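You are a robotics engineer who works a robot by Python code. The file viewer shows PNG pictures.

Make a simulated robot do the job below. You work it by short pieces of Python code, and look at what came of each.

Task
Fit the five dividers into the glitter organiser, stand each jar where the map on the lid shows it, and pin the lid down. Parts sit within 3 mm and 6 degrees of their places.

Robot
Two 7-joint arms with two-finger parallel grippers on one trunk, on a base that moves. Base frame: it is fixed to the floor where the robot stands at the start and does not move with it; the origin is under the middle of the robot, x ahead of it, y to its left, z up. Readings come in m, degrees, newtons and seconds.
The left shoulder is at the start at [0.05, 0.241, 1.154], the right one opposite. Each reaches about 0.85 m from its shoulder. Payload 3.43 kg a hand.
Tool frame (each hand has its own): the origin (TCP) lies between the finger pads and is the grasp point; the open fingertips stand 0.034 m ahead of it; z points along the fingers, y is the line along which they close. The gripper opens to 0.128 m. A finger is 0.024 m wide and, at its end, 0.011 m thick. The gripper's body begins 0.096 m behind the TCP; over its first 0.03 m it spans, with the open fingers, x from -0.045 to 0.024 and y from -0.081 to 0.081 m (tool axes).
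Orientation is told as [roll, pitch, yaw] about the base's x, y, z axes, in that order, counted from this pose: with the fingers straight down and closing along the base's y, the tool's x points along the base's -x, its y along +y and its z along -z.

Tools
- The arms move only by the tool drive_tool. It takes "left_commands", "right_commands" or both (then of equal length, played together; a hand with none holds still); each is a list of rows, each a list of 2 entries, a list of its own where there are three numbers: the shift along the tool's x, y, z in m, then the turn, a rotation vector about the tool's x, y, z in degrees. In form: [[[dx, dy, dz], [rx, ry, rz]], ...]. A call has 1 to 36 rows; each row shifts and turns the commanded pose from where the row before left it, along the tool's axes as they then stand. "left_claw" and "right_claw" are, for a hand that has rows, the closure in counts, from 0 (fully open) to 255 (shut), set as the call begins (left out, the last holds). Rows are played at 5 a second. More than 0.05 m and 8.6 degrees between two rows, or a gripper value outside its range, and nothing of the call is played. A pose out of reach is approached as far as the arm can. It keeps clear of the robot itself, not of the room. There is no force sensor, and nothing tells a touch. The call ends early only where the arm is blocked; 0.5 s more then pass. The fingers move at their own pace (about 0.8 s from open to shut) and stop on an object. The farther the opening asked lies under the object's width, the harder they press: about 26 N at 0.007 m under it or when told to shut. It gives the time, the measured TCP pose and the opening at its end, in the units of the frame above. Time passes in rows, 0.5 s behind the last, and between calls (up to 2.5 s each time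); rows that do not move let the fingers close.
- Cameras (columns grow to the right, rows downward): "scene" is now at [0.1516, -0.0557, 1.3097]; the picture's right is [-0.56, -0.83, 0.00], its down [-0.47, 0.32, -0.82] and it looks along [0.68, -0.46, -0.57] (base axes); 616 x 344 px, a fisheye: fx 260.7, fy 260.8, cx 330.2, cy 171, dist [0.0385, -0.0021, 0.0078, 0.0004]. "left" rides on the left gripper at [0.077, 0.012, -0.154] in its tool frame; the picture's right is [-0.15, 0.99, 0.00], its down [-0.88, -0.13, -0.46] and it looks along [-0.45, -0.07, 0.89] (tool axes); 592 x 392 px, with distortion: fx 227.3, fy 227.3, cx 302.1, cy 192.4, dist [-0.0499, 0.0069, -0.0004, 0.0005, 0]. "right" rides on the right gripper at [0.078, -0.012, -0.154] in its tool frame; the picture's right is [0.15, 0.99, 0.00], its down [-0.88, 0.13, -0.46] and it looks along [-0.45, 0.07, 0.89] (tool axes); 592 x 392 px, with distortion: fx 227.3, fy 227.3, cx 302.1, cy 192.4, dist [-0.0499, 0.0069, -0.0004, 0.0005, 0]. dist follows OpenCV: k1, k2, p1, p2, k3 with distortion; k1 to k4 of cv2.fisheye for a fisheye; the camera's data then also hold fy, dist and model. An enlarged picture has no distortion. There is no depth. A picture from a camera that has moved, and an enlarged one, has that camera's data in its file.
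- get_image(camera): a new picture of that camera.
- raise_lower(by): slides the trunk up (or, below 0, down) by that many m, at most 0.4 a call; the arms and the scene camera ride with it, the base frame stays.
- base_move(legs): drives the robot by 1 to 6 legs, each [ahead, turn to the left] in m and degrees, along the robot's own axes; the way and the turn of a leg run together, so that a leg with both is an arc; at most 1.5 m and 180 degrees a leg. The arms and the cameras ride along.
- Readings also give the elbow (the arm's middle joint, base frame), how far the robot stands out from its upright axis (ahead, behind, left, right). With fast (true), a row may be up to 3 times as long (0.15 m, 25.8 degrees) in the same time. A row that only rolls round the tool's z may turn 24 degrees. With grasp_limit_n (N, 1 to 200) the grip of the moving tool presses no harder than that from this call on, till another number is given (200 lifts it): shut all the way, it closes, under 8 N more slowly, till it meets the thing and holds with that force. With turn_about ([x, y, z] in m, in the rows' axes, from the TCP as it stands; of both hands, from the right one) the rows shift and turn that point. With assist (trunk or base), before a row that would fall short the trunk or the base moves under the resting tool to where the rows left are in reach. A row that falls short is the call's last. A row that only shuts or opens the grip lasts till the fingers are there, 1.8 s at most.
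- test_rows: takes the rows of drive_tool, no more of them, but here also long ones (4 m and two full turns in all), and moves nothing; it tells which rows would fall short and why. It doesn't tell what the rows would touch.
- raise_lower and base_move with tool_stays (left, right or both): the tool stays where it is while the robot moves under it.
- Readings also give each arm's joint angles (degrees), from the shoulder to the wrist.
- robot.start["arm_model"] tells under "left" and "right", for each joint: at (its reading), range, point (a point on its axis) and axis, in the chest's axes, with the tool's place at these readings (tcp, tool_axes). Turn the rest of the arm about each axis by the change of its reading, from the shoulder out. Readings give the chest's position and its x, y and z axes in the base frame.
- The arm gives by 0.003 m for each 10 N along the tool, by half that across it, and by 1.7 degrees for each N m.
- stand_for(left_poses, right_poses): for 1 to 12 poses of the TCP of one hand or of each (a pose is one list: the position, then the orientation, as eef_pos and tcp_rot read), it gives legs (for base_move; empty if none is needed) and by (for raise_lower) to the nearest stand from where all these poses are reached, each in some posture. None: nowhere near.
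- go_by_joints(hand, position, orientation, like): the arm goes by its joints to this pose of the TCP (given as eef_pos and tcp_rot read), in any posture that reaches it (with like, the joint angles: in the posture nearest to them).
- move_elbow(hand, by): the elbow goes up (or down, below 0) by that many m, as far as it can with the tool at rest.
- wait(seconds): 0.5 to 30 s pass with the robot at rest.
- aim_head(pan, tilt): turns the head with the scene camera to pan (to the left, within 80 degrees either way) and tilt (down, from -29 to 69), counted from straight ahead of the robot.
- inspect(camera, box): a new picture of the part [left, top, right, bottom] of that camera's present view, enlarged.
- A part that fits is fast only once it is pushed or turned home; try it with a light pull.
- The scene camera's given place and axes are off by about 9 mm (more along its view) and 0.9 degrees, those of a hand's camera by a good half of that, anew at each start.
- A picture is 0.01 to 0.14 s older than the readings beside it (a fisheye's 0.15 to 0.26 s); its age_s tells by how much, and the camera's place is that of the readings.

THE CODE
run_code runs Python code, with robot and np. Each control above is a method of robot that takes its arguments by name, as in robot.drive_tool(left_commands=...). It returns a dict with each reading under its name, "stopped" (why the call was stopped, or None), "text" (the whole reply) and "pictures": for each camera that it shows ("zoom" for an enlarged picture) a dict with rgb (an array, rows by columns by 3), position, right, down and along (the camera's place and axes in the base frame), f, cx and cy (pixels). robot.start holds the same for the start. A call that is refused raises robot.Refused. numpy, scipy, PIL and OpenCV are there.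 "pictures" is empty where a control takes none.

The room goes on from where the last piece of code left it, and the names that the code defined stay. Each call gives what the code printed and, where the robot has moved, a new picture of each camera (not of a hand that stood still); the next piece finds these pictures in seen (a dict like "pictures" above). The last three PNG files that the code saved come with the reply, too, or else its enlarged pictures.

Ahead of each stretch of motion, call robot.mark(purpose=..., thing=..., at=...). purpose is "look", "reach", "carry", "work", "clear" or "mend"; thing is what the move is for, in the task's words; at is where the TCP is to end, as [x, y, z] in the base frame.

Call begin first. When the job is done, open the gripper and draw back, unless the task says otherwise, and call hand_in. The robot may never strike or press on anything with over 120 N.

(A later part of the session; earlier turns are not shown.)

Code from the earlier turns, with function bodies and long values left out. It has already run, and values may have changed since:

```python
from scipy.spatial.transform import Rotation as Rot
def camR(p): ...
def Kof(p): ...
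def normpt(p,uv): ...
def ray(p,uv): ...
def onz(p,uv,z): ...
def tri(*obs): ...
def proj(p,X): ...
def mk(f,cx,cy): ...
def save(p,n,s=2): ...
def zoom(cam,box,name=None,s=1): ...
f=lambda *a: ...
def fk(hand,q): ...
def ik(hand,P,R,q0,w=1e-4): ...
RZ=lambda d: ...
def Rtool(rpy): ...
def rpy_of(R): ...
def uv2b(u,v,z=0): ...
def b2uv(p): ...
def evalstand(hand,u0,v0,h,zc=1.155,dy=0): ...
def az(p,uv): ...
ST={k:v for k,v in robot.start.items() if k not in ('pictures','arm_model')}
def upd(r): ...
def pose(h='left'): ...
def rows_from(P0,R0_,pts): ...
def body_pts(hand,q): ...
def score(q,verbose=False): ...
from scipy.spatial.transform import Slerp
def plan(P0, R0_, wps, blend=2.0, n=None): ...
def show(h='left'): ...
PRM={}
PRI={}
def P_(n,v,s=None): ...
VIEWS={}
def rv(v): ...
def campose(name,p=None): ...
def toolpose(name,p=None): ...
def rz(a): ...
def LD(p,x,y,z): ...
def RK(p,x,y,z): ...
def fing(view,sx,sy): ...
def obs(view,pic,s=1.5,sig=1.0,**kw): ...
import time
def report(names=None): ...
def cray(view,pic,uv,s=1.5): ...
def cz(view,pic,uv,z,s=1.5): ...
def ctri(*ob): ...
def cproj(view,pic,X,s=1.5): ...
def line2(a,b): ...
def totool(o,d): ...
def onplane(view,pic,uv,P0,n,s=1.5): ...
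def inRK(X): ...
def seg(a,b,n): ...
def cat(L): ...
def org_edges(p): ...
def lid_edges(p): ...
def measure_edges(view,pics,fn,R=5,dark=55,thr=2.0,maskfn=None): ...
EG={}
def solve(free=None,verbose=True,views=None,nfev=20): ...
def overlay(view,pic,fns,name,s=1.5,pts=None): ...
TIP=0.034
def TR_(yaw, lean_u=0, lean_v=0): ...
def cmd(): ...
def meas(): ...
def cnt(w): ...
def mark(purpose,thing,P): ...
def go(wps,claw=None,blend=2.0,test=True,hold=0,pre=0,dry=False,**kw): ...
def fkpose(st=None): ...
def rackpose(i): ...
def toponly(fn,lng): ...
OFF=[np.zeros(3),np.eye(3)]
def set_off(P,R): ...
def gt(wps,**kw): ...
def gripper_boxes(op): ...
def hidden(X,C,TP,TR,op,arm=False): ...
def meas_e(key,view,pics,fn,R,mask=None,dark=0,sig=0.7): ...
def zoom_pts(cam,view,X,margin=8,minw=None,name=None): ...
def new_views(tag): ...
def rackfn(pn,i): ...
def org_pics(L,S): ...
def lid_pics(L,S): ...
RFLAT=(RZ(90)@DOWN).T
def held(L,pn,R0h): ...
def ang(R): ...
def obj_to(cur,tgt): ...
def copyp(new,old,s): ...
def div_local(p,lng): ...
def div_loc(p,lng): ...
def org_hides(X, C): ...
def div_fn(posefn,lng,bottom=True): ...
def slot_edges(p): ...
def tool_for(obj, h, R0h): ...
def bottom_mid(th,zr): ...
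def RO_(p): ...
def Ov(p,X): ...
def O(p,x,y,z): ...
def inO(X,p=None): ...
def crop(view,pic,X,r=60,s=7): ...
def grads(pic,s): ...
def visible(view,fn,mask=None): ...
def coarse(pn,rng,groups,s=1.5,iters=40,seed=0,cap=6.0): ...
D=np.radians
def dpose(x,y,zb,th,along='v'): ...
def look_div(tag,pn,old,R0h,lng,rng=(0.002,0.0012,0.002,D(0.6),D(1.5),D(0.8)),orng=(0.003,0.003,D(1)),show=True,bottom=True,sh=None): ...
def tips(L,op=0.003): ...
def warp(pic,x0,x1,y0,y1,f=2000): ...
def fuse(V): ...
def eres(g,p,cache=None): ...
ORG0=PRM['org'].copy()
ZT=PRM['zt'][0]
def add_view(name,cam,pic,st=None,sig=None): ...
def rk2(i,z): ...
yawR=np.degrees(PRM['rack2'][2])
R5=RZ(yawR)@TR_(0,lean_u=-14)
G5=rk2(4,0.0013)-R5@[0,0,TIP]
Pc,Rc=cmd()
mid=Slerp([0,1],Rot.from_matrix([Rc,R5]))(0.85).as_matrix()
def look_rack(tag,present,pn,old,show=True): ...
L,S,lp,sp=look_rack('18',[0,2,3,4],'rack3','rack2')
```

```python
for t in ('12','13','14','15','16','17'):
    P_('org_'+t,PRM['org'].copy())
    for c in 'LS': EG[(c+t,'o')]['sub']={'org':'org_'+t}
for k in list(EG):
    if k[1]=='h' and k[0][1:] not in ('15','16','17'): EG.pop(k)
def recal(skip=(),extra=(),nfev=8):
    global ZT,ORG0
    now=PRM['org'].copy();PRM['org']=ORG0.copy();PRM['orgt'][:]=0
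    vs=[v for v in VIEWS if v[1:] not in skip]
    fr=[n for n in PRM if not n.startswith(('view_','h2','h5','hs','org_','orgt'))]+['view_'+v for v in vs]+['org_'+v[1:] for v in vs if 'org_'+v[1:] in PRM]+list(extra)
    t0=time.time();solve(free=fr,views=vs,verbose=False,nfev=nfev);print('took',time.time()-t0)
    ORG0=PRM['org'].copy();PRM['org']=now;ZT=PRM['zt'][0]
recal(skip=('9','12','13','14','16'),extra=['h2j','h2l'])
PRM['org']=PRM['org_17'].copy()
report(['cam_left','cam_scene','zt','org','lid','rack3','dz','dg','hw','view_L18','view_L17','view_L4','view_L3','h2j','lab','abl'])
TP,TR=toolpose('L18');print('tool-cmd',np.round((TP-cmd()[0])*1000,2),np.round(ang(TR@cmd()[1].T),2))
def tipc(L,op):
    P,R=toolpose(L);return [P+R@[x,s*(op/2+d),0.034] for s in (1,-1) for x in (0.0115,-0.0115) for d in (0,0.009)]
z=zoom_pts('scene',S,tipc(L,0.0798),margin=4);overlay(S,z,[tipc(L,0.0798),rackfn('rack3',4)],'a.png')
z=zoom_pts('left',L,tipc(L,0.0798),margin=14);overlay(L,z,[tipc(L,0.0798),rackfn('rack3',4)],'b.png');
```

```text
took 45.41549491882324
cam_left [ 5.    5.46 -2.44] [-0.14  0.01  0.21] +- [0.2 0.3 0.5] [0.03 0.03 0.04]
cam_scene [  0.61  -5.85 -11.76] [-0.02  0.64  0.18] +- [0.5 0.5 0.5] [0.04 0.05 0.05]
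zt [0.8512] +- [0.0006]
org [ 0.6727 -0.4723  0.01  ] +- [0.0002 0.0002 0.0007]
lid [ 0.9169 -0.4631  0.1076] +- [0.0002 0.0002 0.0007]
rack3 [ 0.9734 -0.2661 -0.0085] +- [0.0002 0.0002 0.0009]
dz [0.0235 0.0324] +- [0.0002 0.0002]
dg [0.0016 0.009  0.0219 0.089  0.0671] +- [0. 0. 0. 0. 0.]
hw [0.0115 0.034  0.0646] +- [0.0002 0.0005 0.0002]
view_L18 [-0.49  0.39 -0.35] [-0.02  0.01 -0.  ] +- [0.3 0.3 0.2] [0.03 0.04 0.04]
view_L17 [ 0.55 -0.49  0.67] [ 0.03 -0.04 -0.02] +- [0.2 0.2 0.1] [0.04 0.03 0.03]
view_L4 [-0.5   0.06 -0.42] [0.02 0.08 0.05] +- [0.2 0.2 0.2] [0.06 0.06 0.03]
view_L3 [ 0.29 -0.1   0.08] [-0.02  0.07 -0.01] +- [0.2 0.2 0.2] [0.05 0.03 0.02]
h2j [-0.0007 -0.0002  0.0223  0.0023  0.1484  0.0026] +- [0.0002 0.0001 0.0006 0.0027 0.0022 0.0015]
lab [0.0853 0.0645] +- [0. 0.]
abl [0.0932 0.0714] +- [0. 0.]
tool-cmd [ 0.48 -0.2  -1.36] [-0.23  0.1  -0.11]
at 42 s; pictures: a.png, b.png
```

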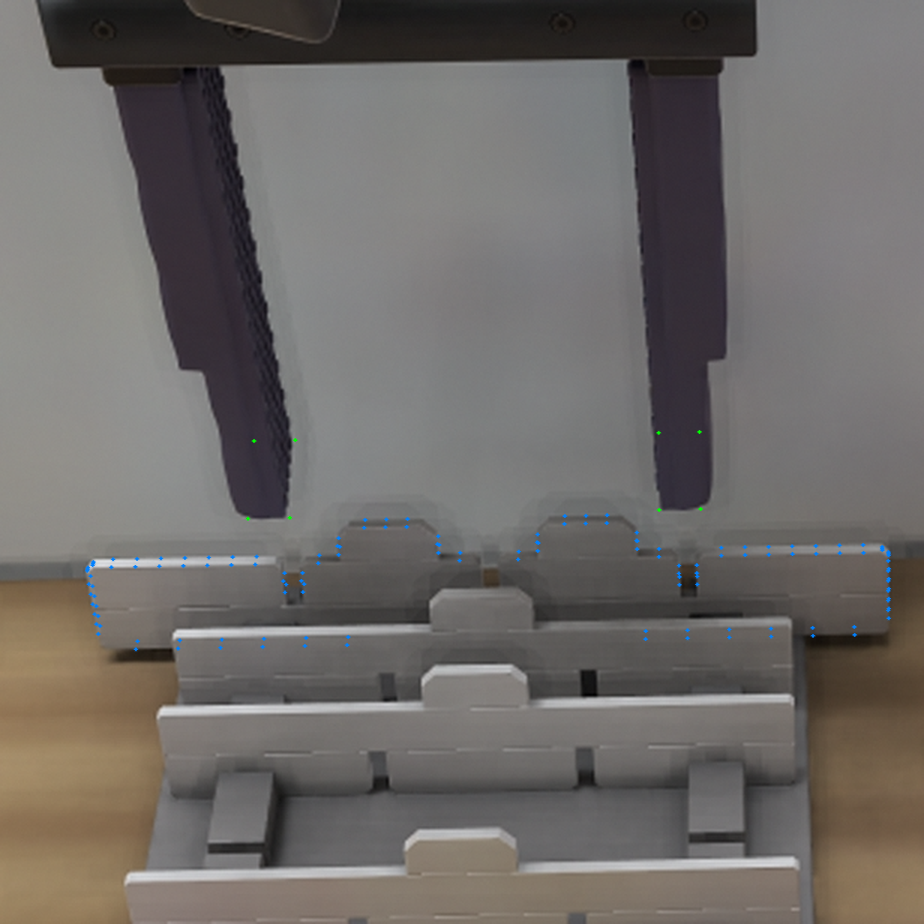

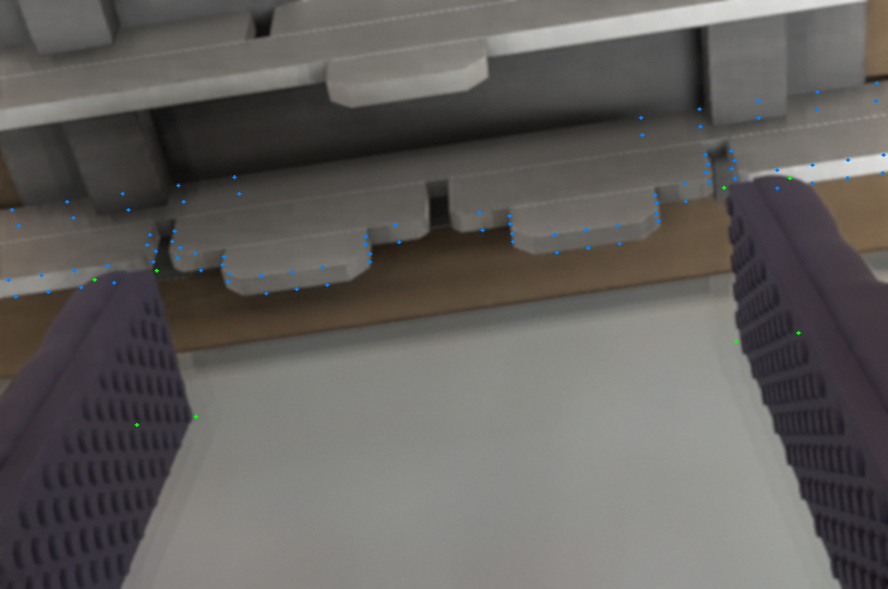

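```python
def rkp(pn,i,z): return np.array([*PRM[pn][:2],ZT])+rz(PRM[pn][2])@np.array([PRM['du'][i],PRM['dv'][i],PRM['dz'][0]+z])
OFF[0]=np.array([0.0005,-0.0002,-0.0008]);OFF[1]=rv(D([-0.23,0.1,-0.12]))
yawR=np.degrees(PRM['rack3'][2])
R5=RZ(yawR)@TR_(0,lean_u=-14);G5=rkp('rack3',4,0.001)-R5@[0,0,TIP]
mark('reach','long divider (second)',G5)
gt([(G5,R5,0.008)],blend=1.5,hold=1)
L,S,lp,sp=look_rack('19',[0,2,3,4],'rack4','rack3',show=False)
TP,TR=toolpose(L);print('tip rel divider top',(TP+TR@[0,0,TIP]-rkp('rack4',4,0))*1000)
z=zoom_pts('scene',S,tipc(L,0.0798),margin=4);overlay(S,z,[tipc(L,0.0798),rackfn('rack4',4)],'a.png')
z=zoom_pts('left',L,tipc(L,0.0798),margin=14);overlay(L,z,[tipc(L,0.0798),rackfn('rack4',4)],'b.png');
```

```text
t 43.1 rows 6 P [ 1.0197 -0.2655  0.9103] open 0.0798 m-c [-1.   0.8  0.8] [-0.23  0.2   0.17] q [110, 71, -122, 72, -91, 71, -129] el [ 0.75 -0.06  1.18] cz 1.1542
('L19', 'l') 43 med 0.94 out 14 | ('S19', 'l') 96 med 0.48 out 2 | ('L19', 0) 44 med 0.42 out 3 | ('S19', 0) 66 med 0.25 out 2 | ('L19', 2) 69 med 0.39 out 6 | ('S19', 2) 65 med 0.35 out 1 | ('L19', 3) 69 med 0.31 out 7 | ('S19', 3) 66 med 0.35 out 3 | ('L19', 4) 73 med 0.35 out 6 | ('S19', 4) 79 med 0.36 out 6 | 
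rack4 [ 0.9735 -0.2659 -0.0076] moved [0.06 0.22 0.05] view [ 0.2  -0.4  -0.7  -0.09  0.    0.02]
tool-cmd [ 0.48  0.11 -0.39] [-0.3   0.1   0.17]
tip rel divider top [-0.0841  0.0319  1.4105]
at 43 s; pictures: scene, left, a.png, b.png
```

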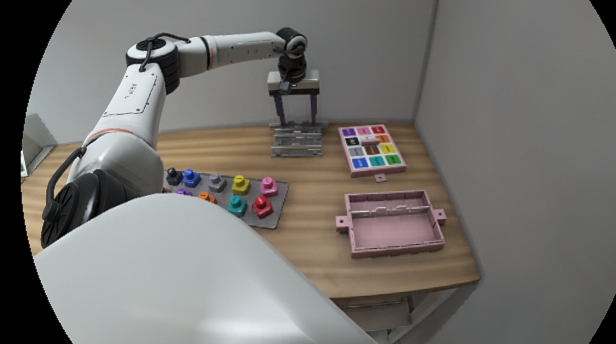

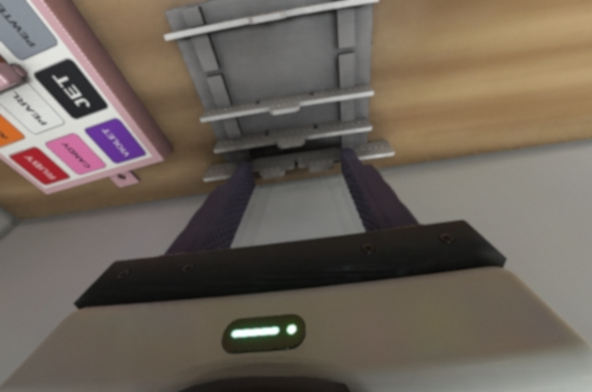

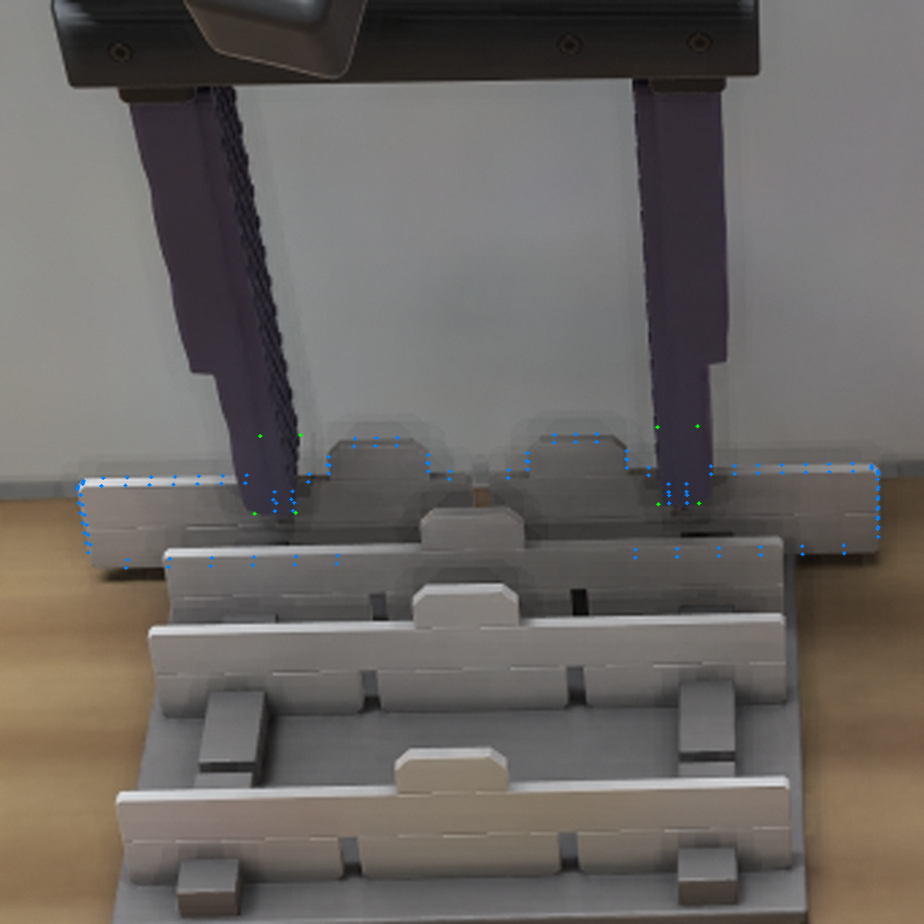

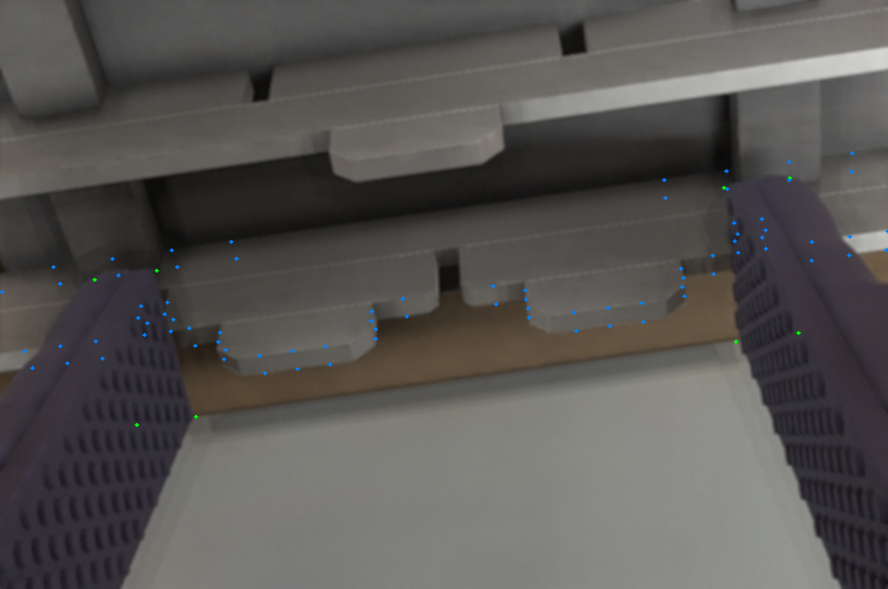

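```python
go([],claw=255,hold=1)
z=zoom_pts('scene',S,tipc(L,0.0798),margin=4,name='a.png');z=zoom_pts('left',L,tipc(L,0.0798),margin=14,name='b.png')
```

```text
t 44.3 rows 1 P [ 1.0191 -0.2652  0.9103] open 0.0647 m-c [-1.6  1.1  0.8] [-0.33 -0.2  -0.16] q [110, 71, -122, 72, -91, 71, -129] el [ 0.75 -0.05  1.19] cz 1.1542
at 44 s; pictures: scene, left, a.png, b.png
```

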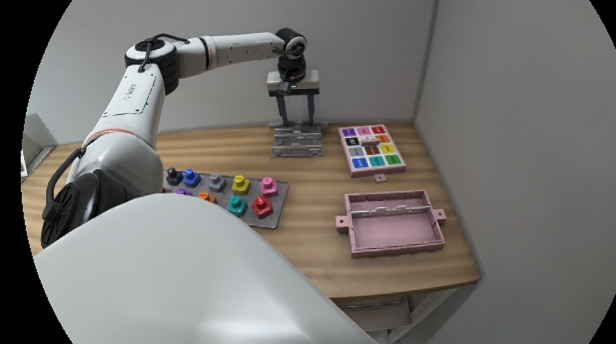

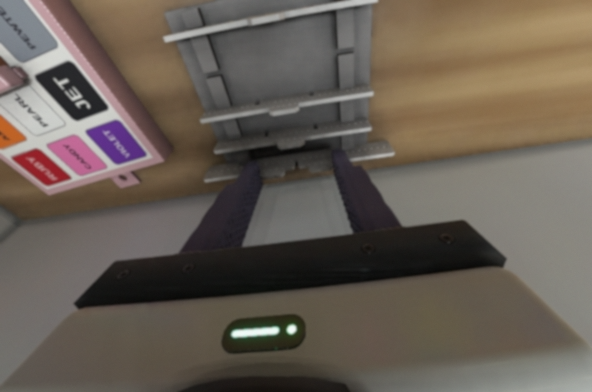

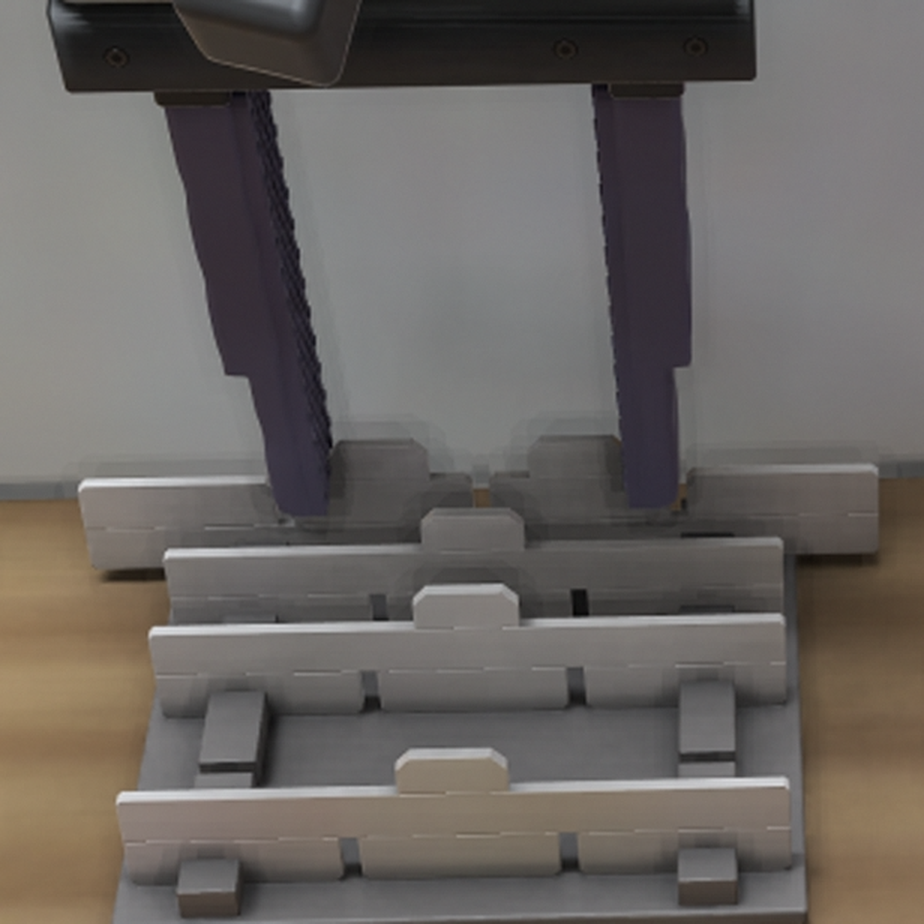

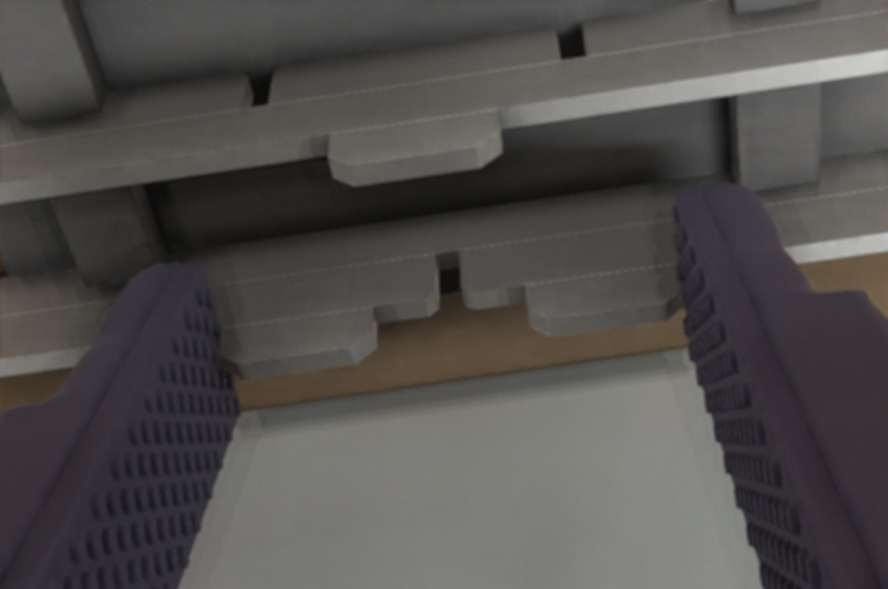

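```python
TP,TR=toolpose('L19')
RB5=TR_(0,lean_u=-14).T
h5=np.r_[TR.T@(rkp('rack4',4,0)-TP),0,0,0];h5[1]=0;print(h5)
OFF[0]=np.array([0.0002,0.0,-0.0002]);OFF[1]=rv(D([-0.25,0.0,-0.12]))
Pc,Rc=cmd();p0=Pc+OFF[0];R0t=OFF[1]@Rc
hov=tool_for(dpose(-0.022,-0.0008,0.0375,-2.2),h5,RB5)
mark('carry','long divider (second) into the organiser',tool_for(dpose(-0.022,0,0.0042,0),h5,RB5)[0])
gt([(p0+[0,0,0.012],R0t,0.008),(p0+[0,0,0.05],R0t,0.025),(p0+[-0.02,-0.01,0.062],R0t,0.03),(hov[0]+[0.012,0.006,0.026],hov[1],0.04),hov+(0.012,)],blend=2,hold=2)
hp,L,S,lp,sp=look_div('20','h5a',h5,RB5,True,rng=(0.002,0.0015,0.002,D(1),D(6),D(1)),sh=[0.002,0.001,0.002,D(1),D(4),D(1)])
```

```text
[0.0003 0.     0.0354 0.     0.     0.    ]
t 48.6 rows 21 P [ 0.6421 -0.4708  0.9461] open 0.0647 m-c [-0.1  0.4  0.9] [ 0.01  0.09 -0.08] q [114, 38, -112, 121, -90, 82, -49] el [ 0.74 -0.22  1.25] cz 1.1542
('L20', 'l') 0 med None out 0 | ('S20', 'l') 58 med 0.28 out 2 | ('L20', 'o') 132 med 0.21 out 1 | ('S20', 'o') 92 med 0.13 out 2 | ('L20', 'h') 72 med 0.31 out 3 | ('S20', 'h') 52 med 0.39 out 2 | 
org [ 0.673  -0.4723  0.0107] moved [ 0.27 -0.    0.04] tilt [-0.22 -0.   -0.03] in hand [-0.34 -0.08 35.59] [-0.34  0.3  -0.08]
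divider top in org [-22.5    0.93  60.25] [-1.7   0.42  0.05] bottom ends [[-22.76, 89.25, 35.68], [-22.57, -88.68, 40.95]]
tool-cmd [-0.66  0.84  0.45] [-0.06  0.09 -0.18] fk-cmd [-0.54  1.03  0.44] [ 0.02  0.05 -0.32]
at 49 s; pictures: scene, left, a.png, b.png
```

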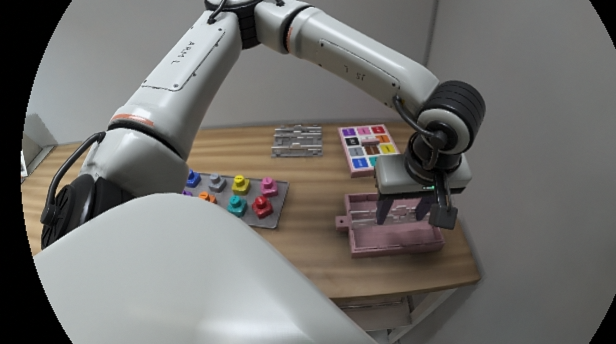

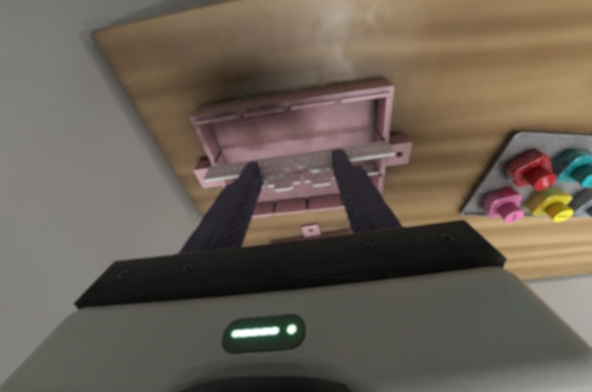

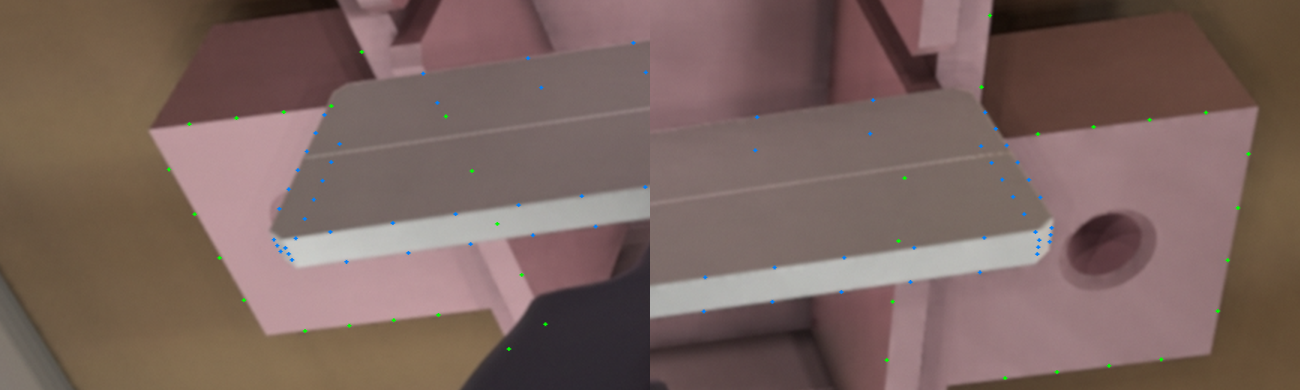

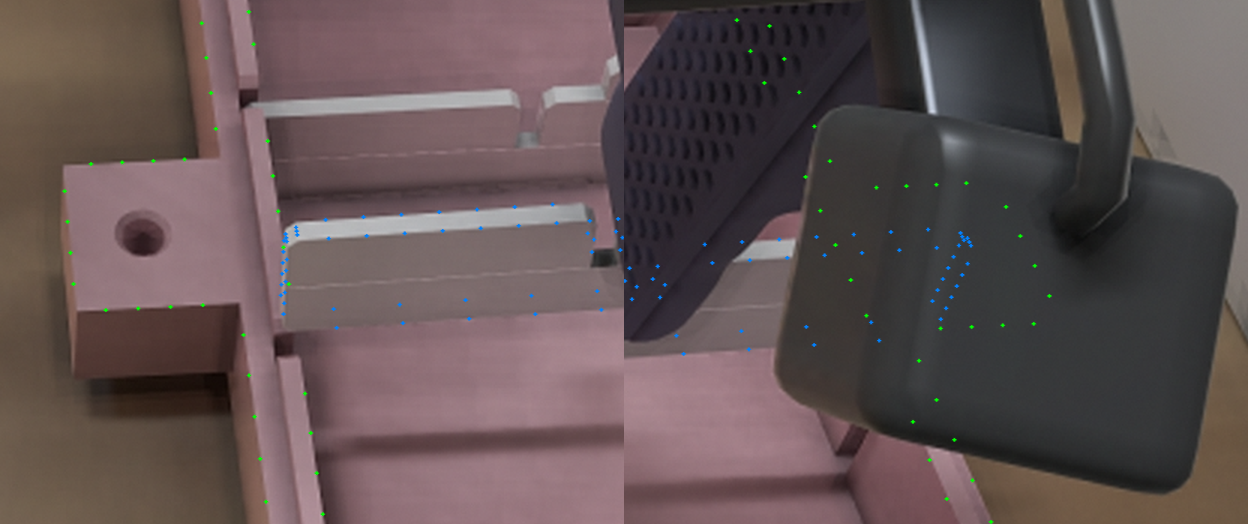

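```python
cur=hp(PRM)
w1=obj_to(cur,dpose(-0.022,-0.0005,0.0335,-2.0))
w2=obj_to(cur,dpose(-0.022,-0.0005,0.0258,-2.0))
w3=obj_to(cur,dpose(-0.022,0.0005,0.0250,-2.0))
go([w1+(0.004,),w2+(0.004,),w3+(0.0015,)],blend=0.6,hold=1)
SB=[0.002,0.001,0.002,D(1),D(4),D(1)]
hp,L,S,lp,sp=look_div('21','h5b','h5a',RB5,True,rng=(0.002,0.0015,0.002,D(1),D(4),D(1)),sh=SB)
```

```text
t 49.9 rows 6 P [ 0.6414 -0.4698  0.9313] open 0.0647 m-c [-1.1  0.9 -0.5] [-0.17  0.08 -0.05] q [112, 38, -114, 121, -92, 81, -48] el [ 0.75 -0.22  1.24] cz 1.1542
('L21', 'l') 0 med None out 0 | ('S21', 'l') 57 med 0.24 out 2 | ('L21', 'o') 135 med 0.26 out 0 | ('S21', 'o') 85 med 0.11 out 0 | ('L21', 'h') 70 med 0.31 out 0 | ('S21', 'h') 46 med 0.4 out 0 | 
org [ 0.6731 -0.4724  0.011 ] moved [ 0.15 -0.1   0.02] tilt [-0.35  0.01 -0.04] in hand [-0.33  0.03 35.62] [-0.15  0.2  -0.02]
divider top in org [-21.41   0.88  46.34] [-2.38 -0.02  0.02] bottom ends [[-21.44, 88.89, 20.72], [-21.37, -88.96, 28.1]]
tool-cmd [ 0.08  0.33 -0.25] [-0.25  0.12 -0.04] fk-cmd [0.48 0.33 0.14] [-0.26  0.12  0.03]
at 50 s; pictures: scene, left, a.png, b.png
```

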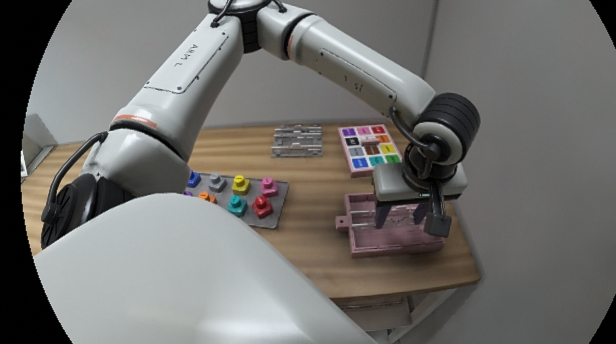

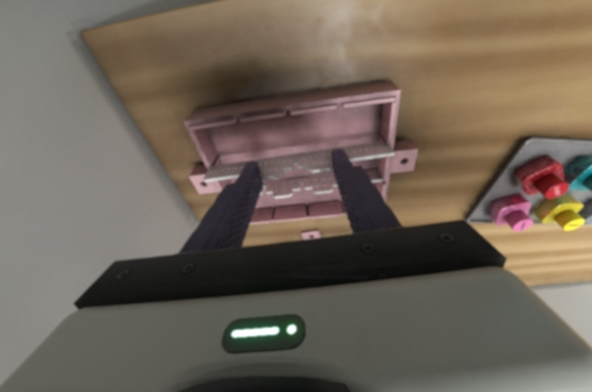

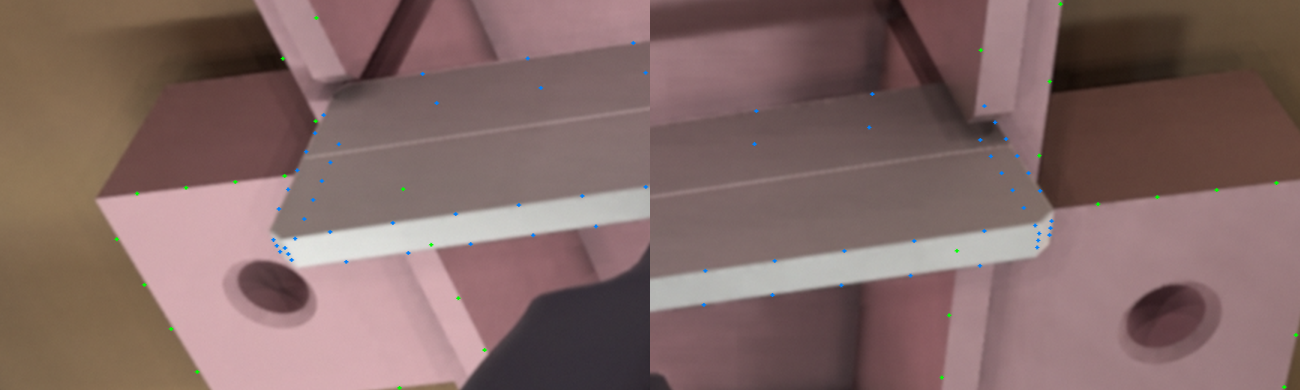

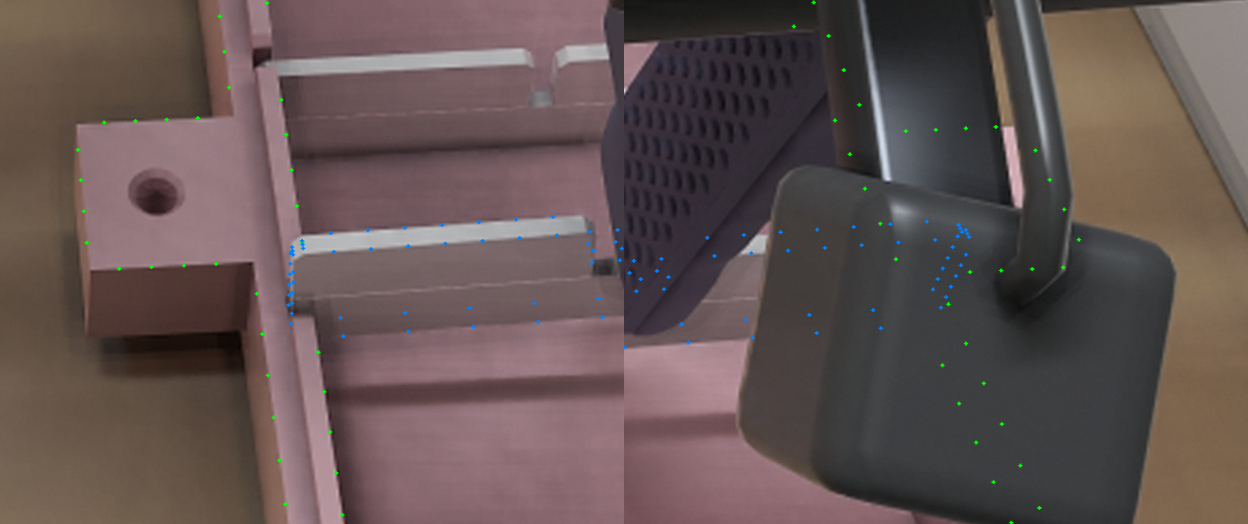

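```python
cur=hp(PRM)
w1=obj_to(cur,dpose(-0.0218,0.0005,0.0205,0))
w2=obj_to(cur,dpose(-0.0218,0.0003,0.017,0))
go([w1+(0.0025,1.2),w2+(0.004,)],blend=0.6,hold=1)
hp,L,S,lp,sp=look_div('22','h5c','h5b',RB5,True,rng=(0.002,0.0015,0.002,D(1),D(4),D(1)),sh=SB,show=False)
P,R=hp(PRM);zs=[inO(P+R@[0,s*0.089,-0.022])[2] for s in (1,-1)]
if max(zs)<0.020:
    w1=obj_to((P,R),dpose(-0.022,0.0001,0.0042,0))
    mark('work','long divider (second): press home',w1[0])
    go([w1+(0.006,),(w1[0]-[0,0,0.004],w1[1],0.003)],blend=0.6,hold=1)
    hp,L,S,lp,sp=look_div('23','h5d','h5c',RB5,True,rng=(0.002,0.0015,0.003,D(1),D(4),D(1)),sh=SB)
```

```text
t 51.0 rows 5 P [ 0.6417 -0.4713  0.9245] open 0.0647 m-c [-0.4  1.4  0.1] [-0.4  -0.08 -0.08] q [111, 36, -114, 119, -92, 82, -48] el [ 0.75 -0.24  1.24] cz 1.1542
('L22', 'l') 0 med None out 0 | ('S22', 'l') 62 med 0.3 out 1 | ('L22', 'o') 136 med 0.17 out 0 | ('S22', 'o') 88 med 0.11 out 0 | ('L22', 'h') 64 med 0.26 out 6 | ('S22', 'h') 46 med 0.43 out 1 | 
org [ 0.6732 -0.4724  0.0109] moved [ 0.03  0.   -0.01] tilt [-0.29 -0.09 -0.06] in hand [-0.23 -0.01 35.23] [-0.06  0.11  0.01]
divider top in org [-21.71   0.55  39.74] [-0.17 -0.19 -0.08] bottom ends [[-21.51, 89.49, 17.53], [-21.76, -88.51, 18.06]]
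tool-cmd [0.27 0.82 0.24] [-0.44 -0.03 -0.08] fk-cmd [0.7  0.21 1.22] [-0.54 -0.11 -0.03]
t 52.3 rows 6 P [ 0.6419 -0.4731  0.9106] open 0.0647 m-c [-0.2  0.3  3.7] [-0.47 -0.32 -0.11] q [110, 35, -116, 119, -93, 80, -48] el [ 0.74 -0.24  1.24] cz 1.1535
('L23', 'l') 0 med None out 0 | ('S23', 'l') 66 med 0.31 out 1 | ('L23', 'o') 104 med 0.15 out 0 | ('S23', 'o') 87 med 0.11 out 2 | ('L23', 'h') 51 med 0.31 out 3 | ('S23', 'h') 39 med 0.33 out 2 | 
org [ 0.673  -0.4723  0.01  ] moved [-0.2   0.09 -0.05] tilt [-0.45  0.02 -0.04] in hand [-0.25 -0.12 35.38] [-0.02  2.43 -0.  ]
divider top in org [-22.42  -0.56  26.33] [-0.07  2.08 -0.07] bottom ends [[-23.1, 88.41, 4.28], [-23.32, -89.59, 4.52]]
tool-cmd [-0.58  0.38  4.37] [-0.44 -0.31 -0.19] fk-cmd [-0.83  1.39  4.43] [-0.42 -0.29 -0.24]
at 52 s; pictures: scene, left, a.png, b.png
```

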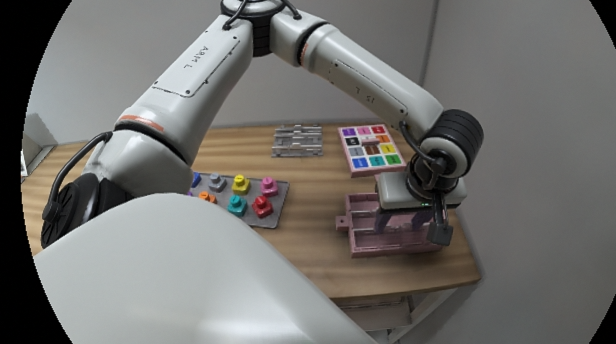

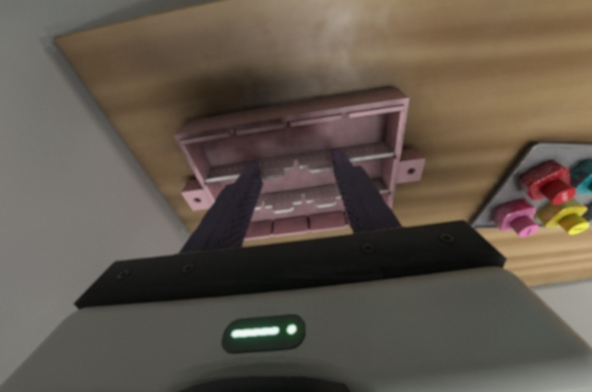

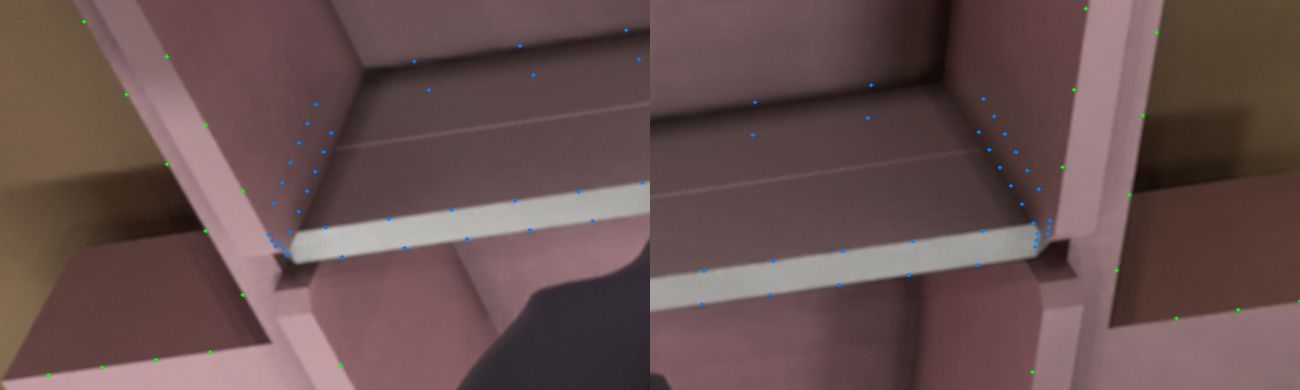

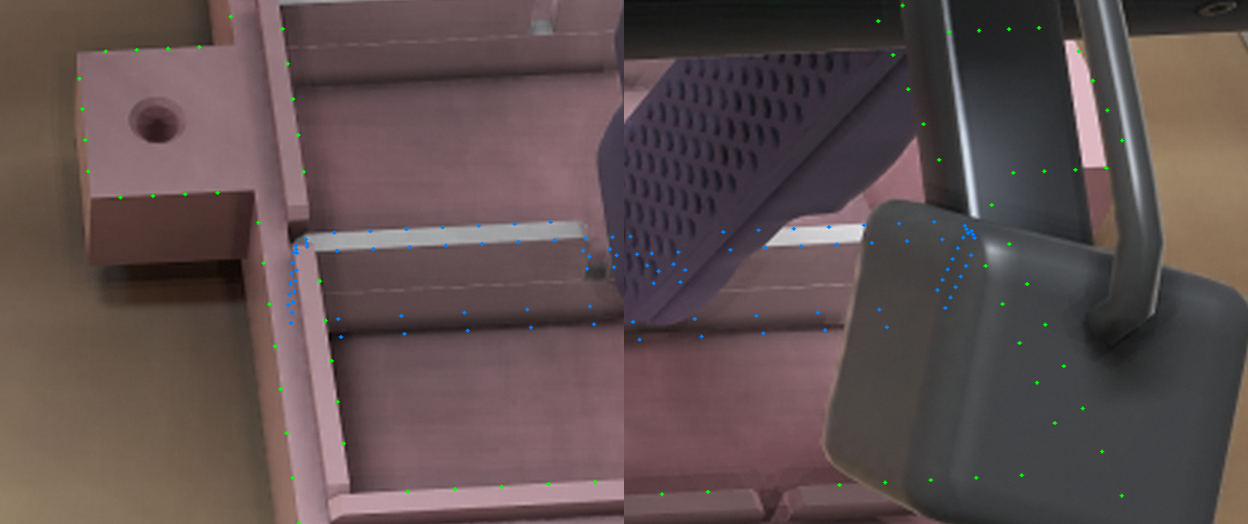

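```python
Pc,Rc=cmd()
mark('work','long divider (second): light pull',Pc+[0,0,0.0062])
go([(Pc+[0,0,0.0062],Rc,0.004)],blend=0.6,hold=2)
hp,L,S,lp,sp=look_div('24','h5e','h5c',RB5,True,rng=(0.002,0.0015,0.003,D(1),D(2),D(1)),sh=SB)
```

```text
t 53.4 rows 5 P [ 0.6425 -0.4745  0.9126] open 0.0647 m-c [ 0.4 -1.  -0.5] [-0.28 -0.12 -0.16] q [110, 35, -115, 118, -92, 80, -48] el [ 0.75 -0.24  1.24] cz 1.1521
('L24', 'l') 0 med None out 0 | ('S24', 'l') 69 med 0.29 out 2 | ('L24', 'o') 104 med 0.16 out 0 | ('S24', 'o') 89 med 0.1 out 1 | ('L24', 'h') 51 med 0.16 out 0 | ('S24', 'h') 40 med 0.24 out 0 | 
org [ 0.6729 -0.4725  0.0106] moved [-0.09 -0.14  0.04] tilt [-0.18 -0.05 -0.04] in hand [-0.59 -0.18 36.22] [-0.14  0.79 -0.05]
divider top in org [-21.92  -0.5   26.89] [ 0.37  0.55 -0.01] bottom ends [[-22.12, 88.64, 5.52], [-22.14, -89.35, 4.37]]
tool-cmd [-0.64  0.2  -0.26] [-0.17 -0.2  -0.17] fk-cmd [-1.17  0.4  -1.48] [-0.12 -0.23 -0.16]
at 53 s; pictures: scene, a.png, b.png
```

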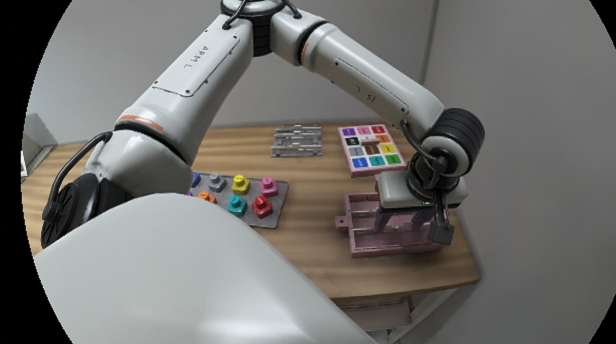

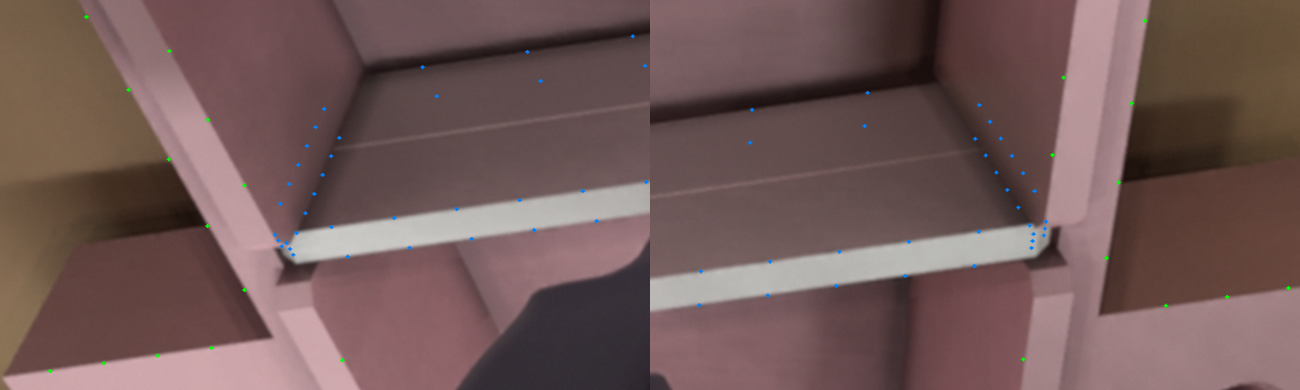

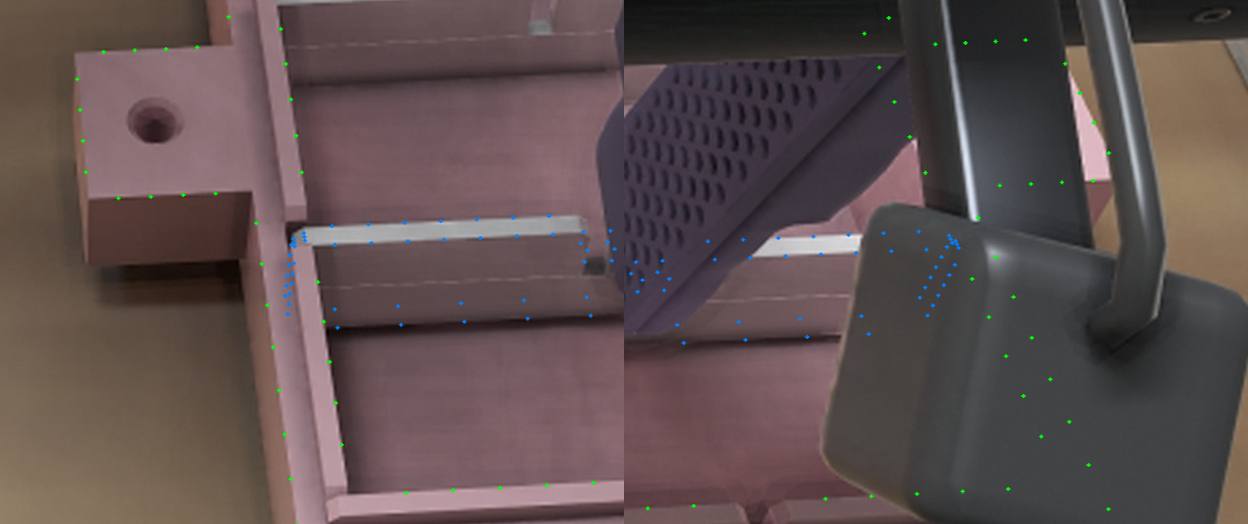

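```python
Pc,Rc=cmd()
mark('work','long divider (second): seat it',Pc-[0,0,0.0025])
go([(Pc-[0,0,0.0025],Rc,0.003)],blend=0.5)
Pc,Rc=cmd()
mark('clear','long divider (second)',Pc+[0,0,0.035])
go([(Pc+[0,0,0.035],Rc,0.02)],claw=cnt(0.076),pre=1,blend=1.0)
OFF[0]=np.array([0.0006,-0.0001,0.0]);OFF[1]=rv(D([-0.2,0.0,-0.18]))
def reach_div(i,pn,lean=0,claw=cnt(0.016),lift=0.0,name=''):
    yaw=np.degrees(PRM[pn][2]);R=RZ(yaw)@TR_(90,lean_u=lean);G=rkp(pn,i,-0.009)-R@[0,0,TIP]
    Pc,Rc=cmd();p0=Pc+OFF[0];R0t=OFF[1]@Rc
    w=[(p0+[0,0,lift],R0t,0.025)] if lift else []
    w+=[(G-R@[0,0,0.055],R,0.04),(G-R@[0,0,0.022],R,0.02),(G,R,0.01)]
    mark('reach',name,G)
    gt(w,claw=claw,pre=1 if lift else 0,blend=2.0)
    return G,R
G,R=reach_div(0,'rack4',name='short divider (first)')
z=zoom('left',[220,60,370,220],'a.png',1.5);z=zoom('scene',[262,100,334,165],'b.png',1.5)
```

```text
t 54.1 rows 2 P [ 0.6414 -0.4734  0.9112] open 0.0647 m-c [-0.6 -0.   0.6] [-0.28 -0.12 -0.16] q [110, 35, -115, 118, -92, 80, -48] el [ 0.74 -0.24  1.24] cz 1.1521
t 55.7 rows 4 P [ 0.6416 -0.4711  0.9468] open 0.0758 m-c [-0.4  2.4  1.2] [-0.38 -0.12 -0.19] q [114, 36, -112, 119, -88, 83, -50] el [ 0.75 -0.23  1.25] cz 1.1521
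t 59.8 rows 18 P [ 0.9163 -0.2669  0.8994] open 0.0166 m-c [-0.8 -1.8 -0.3] [ 0.1  -0.1  -0.25] q [110, 77, -118, 86, -85, 82, -32] el [ 0.74 -0.02  1.18] cz 1.1569
at 60 s; pictures: scene, left, a.png, b.png
```

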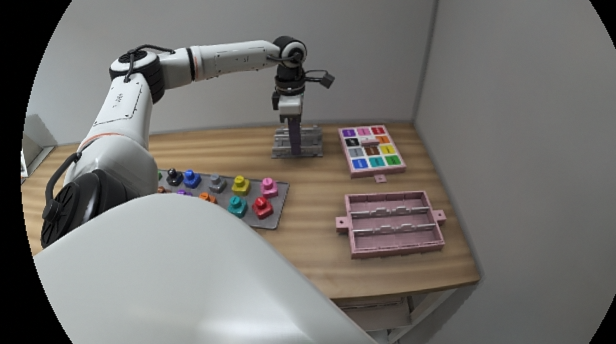

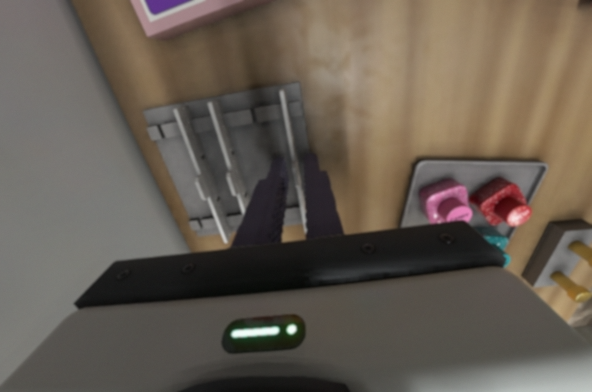

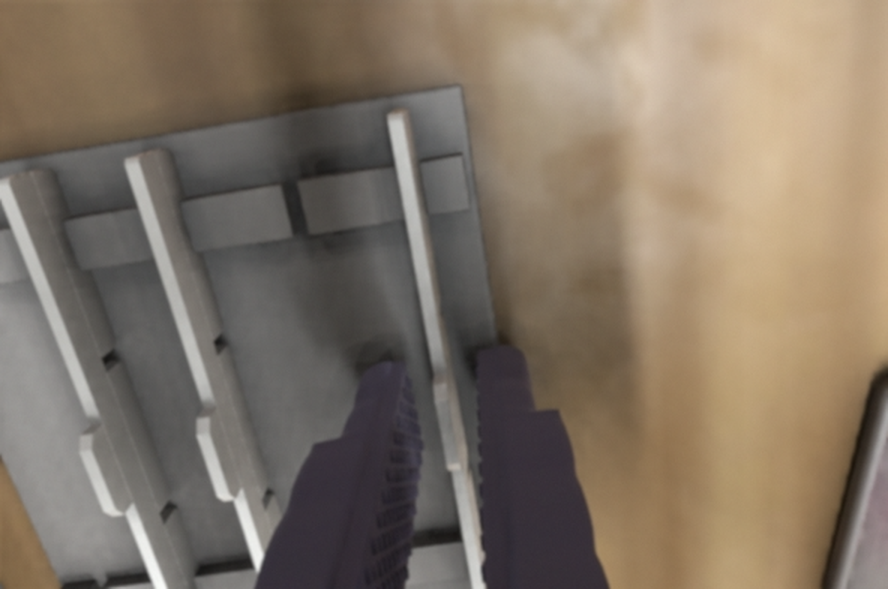

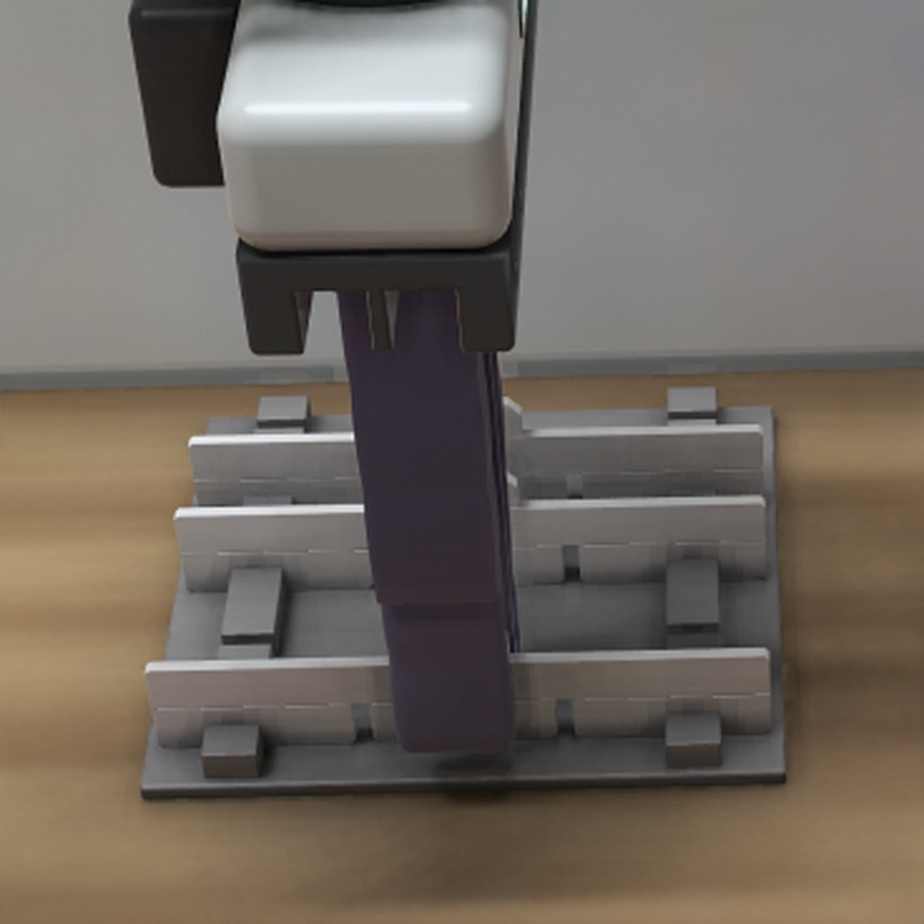

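```python
def scene_org(tag,rng=(0.004,0.004,D(1.5))):
    g=robot.get_image(camera='scene')['pictures']['scene'];S='S'+tag;add_view(S,'scene',g,ST);seen['scene']=g
    sp=[zoom_pts('scene',S,[O(PRM,x,y,0.027) for x in (-0.075,0.075) for y in (-0.12,0.12)],margin=6)]
    sl=[zoom_pts('scene',S,[LD(PRM,x,y,0.021) for x in (-0.1,0.1) for y in (-0.075,0.075)],margin=4)]
    meas_e((S,'l'),S,sl,lid_edges,3);solve(free=['view_'+S],views=[S],verbose=False)
    o0=PRM['org'].copy();PRM['orgt'][:]=0;coarse('org',rng,[(S,sp,org_edges)],iters=15)
    for R_ in (3,2):
        meas_e((S,'o'),S,sp,org_edges,R_);solve(free=['org','view_'+S],views=[S],verbose=False)
    print('org',PRM['org'],'moved',np.round((PRM['org']-o0)*[1000,1000,57.3],2));return S,sp
PRI['orgt']=(np.zeros(3),np.array([0.0003,0.002,0.002]))
S,sp=scene_org('25');overlay(S,sp[0],[org_edges],'c.png')
hS=np.array([0,0,0.025,0,0,0])
def carry_short(y,name,lift_dir=np.array([0,0,1.])):
    Pc,Rc=cmd();p0=Pc+OFF[0];R0t=OFF[1]@Rc
    hov=tool_for(dpose(-0.0007,y,0.0385,-2.6,'u'),hS,RFLAT)
    mark('carry',name,tool_for(dpose(0,y,0.0042,0,'u'),hS,RFLAT)[0])
    gt([(p0+lift_dir*0.012,R0t,0.009),(p0+lift_dir*0.058,R0t,0.03),(hov[0]+[0.008,0.006,0.026],hov[1],0.04),hov+(0.012,)],claw=255,pre=1,blend=2,hold=2)
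carry_short(-0.044,'short divider (first) into the organiser')
hp,L,S,lp,sp=look_div('26','hsa',hS,RFLAT,False,rng=(0.003,0.0006,0.003,D(0.4),D(2),D(0.5)))
```

```text
org [ 0.6725 -0.4724  0.0106] moved [-0.37  0.12 -0.  ]
t 64.8 rows 22 P [ 0.6743 -0.5176  0.9367] open 0.0025 m-c [ 0.5 -1.4  0.1] [-0.   0.3  0. ] q [108, 38, -110, 98, -74, 78, -73] el [ 0.75 -0.23  1.22] cz 1.1532
('L26', 'l') 0 med None out 0 | ('S26', 'l') 77 med 0.28 out 2 | ('L26', 'o') 148 med 0.19 out 5 | ('S26', 'o') 154 med 0.11 out 2 | ('L26', 'h') 24 med 0.53 out 5 | ('S26', 'h') 61 med 0.25 out 6 | 
org [ 0.673  -0.4725  0.0102] moved [ 0.56 -0.16 -0.02] tilt [-0.23 -0.09  0.04] in hand [ 0.04 -0.15 23.8 ] [ 0.2  -0.22 -0.1 ]
divider top in org [ -0.69 -43.58  62.29] [-2.58  0.1   0.37] bottom ends [[65.25, -43.11, 37.35], [-68.61, -43.98, 43.38]]
tool-cmd [0.27 0.32 0.5 ] [0.01 0.24 0.06] fk-cmd [ 0.44  0.19 -0.21] [0.01 0.18 0.12]
at 65 s; pictures: scene, left, c.png, a.png, b.png
```

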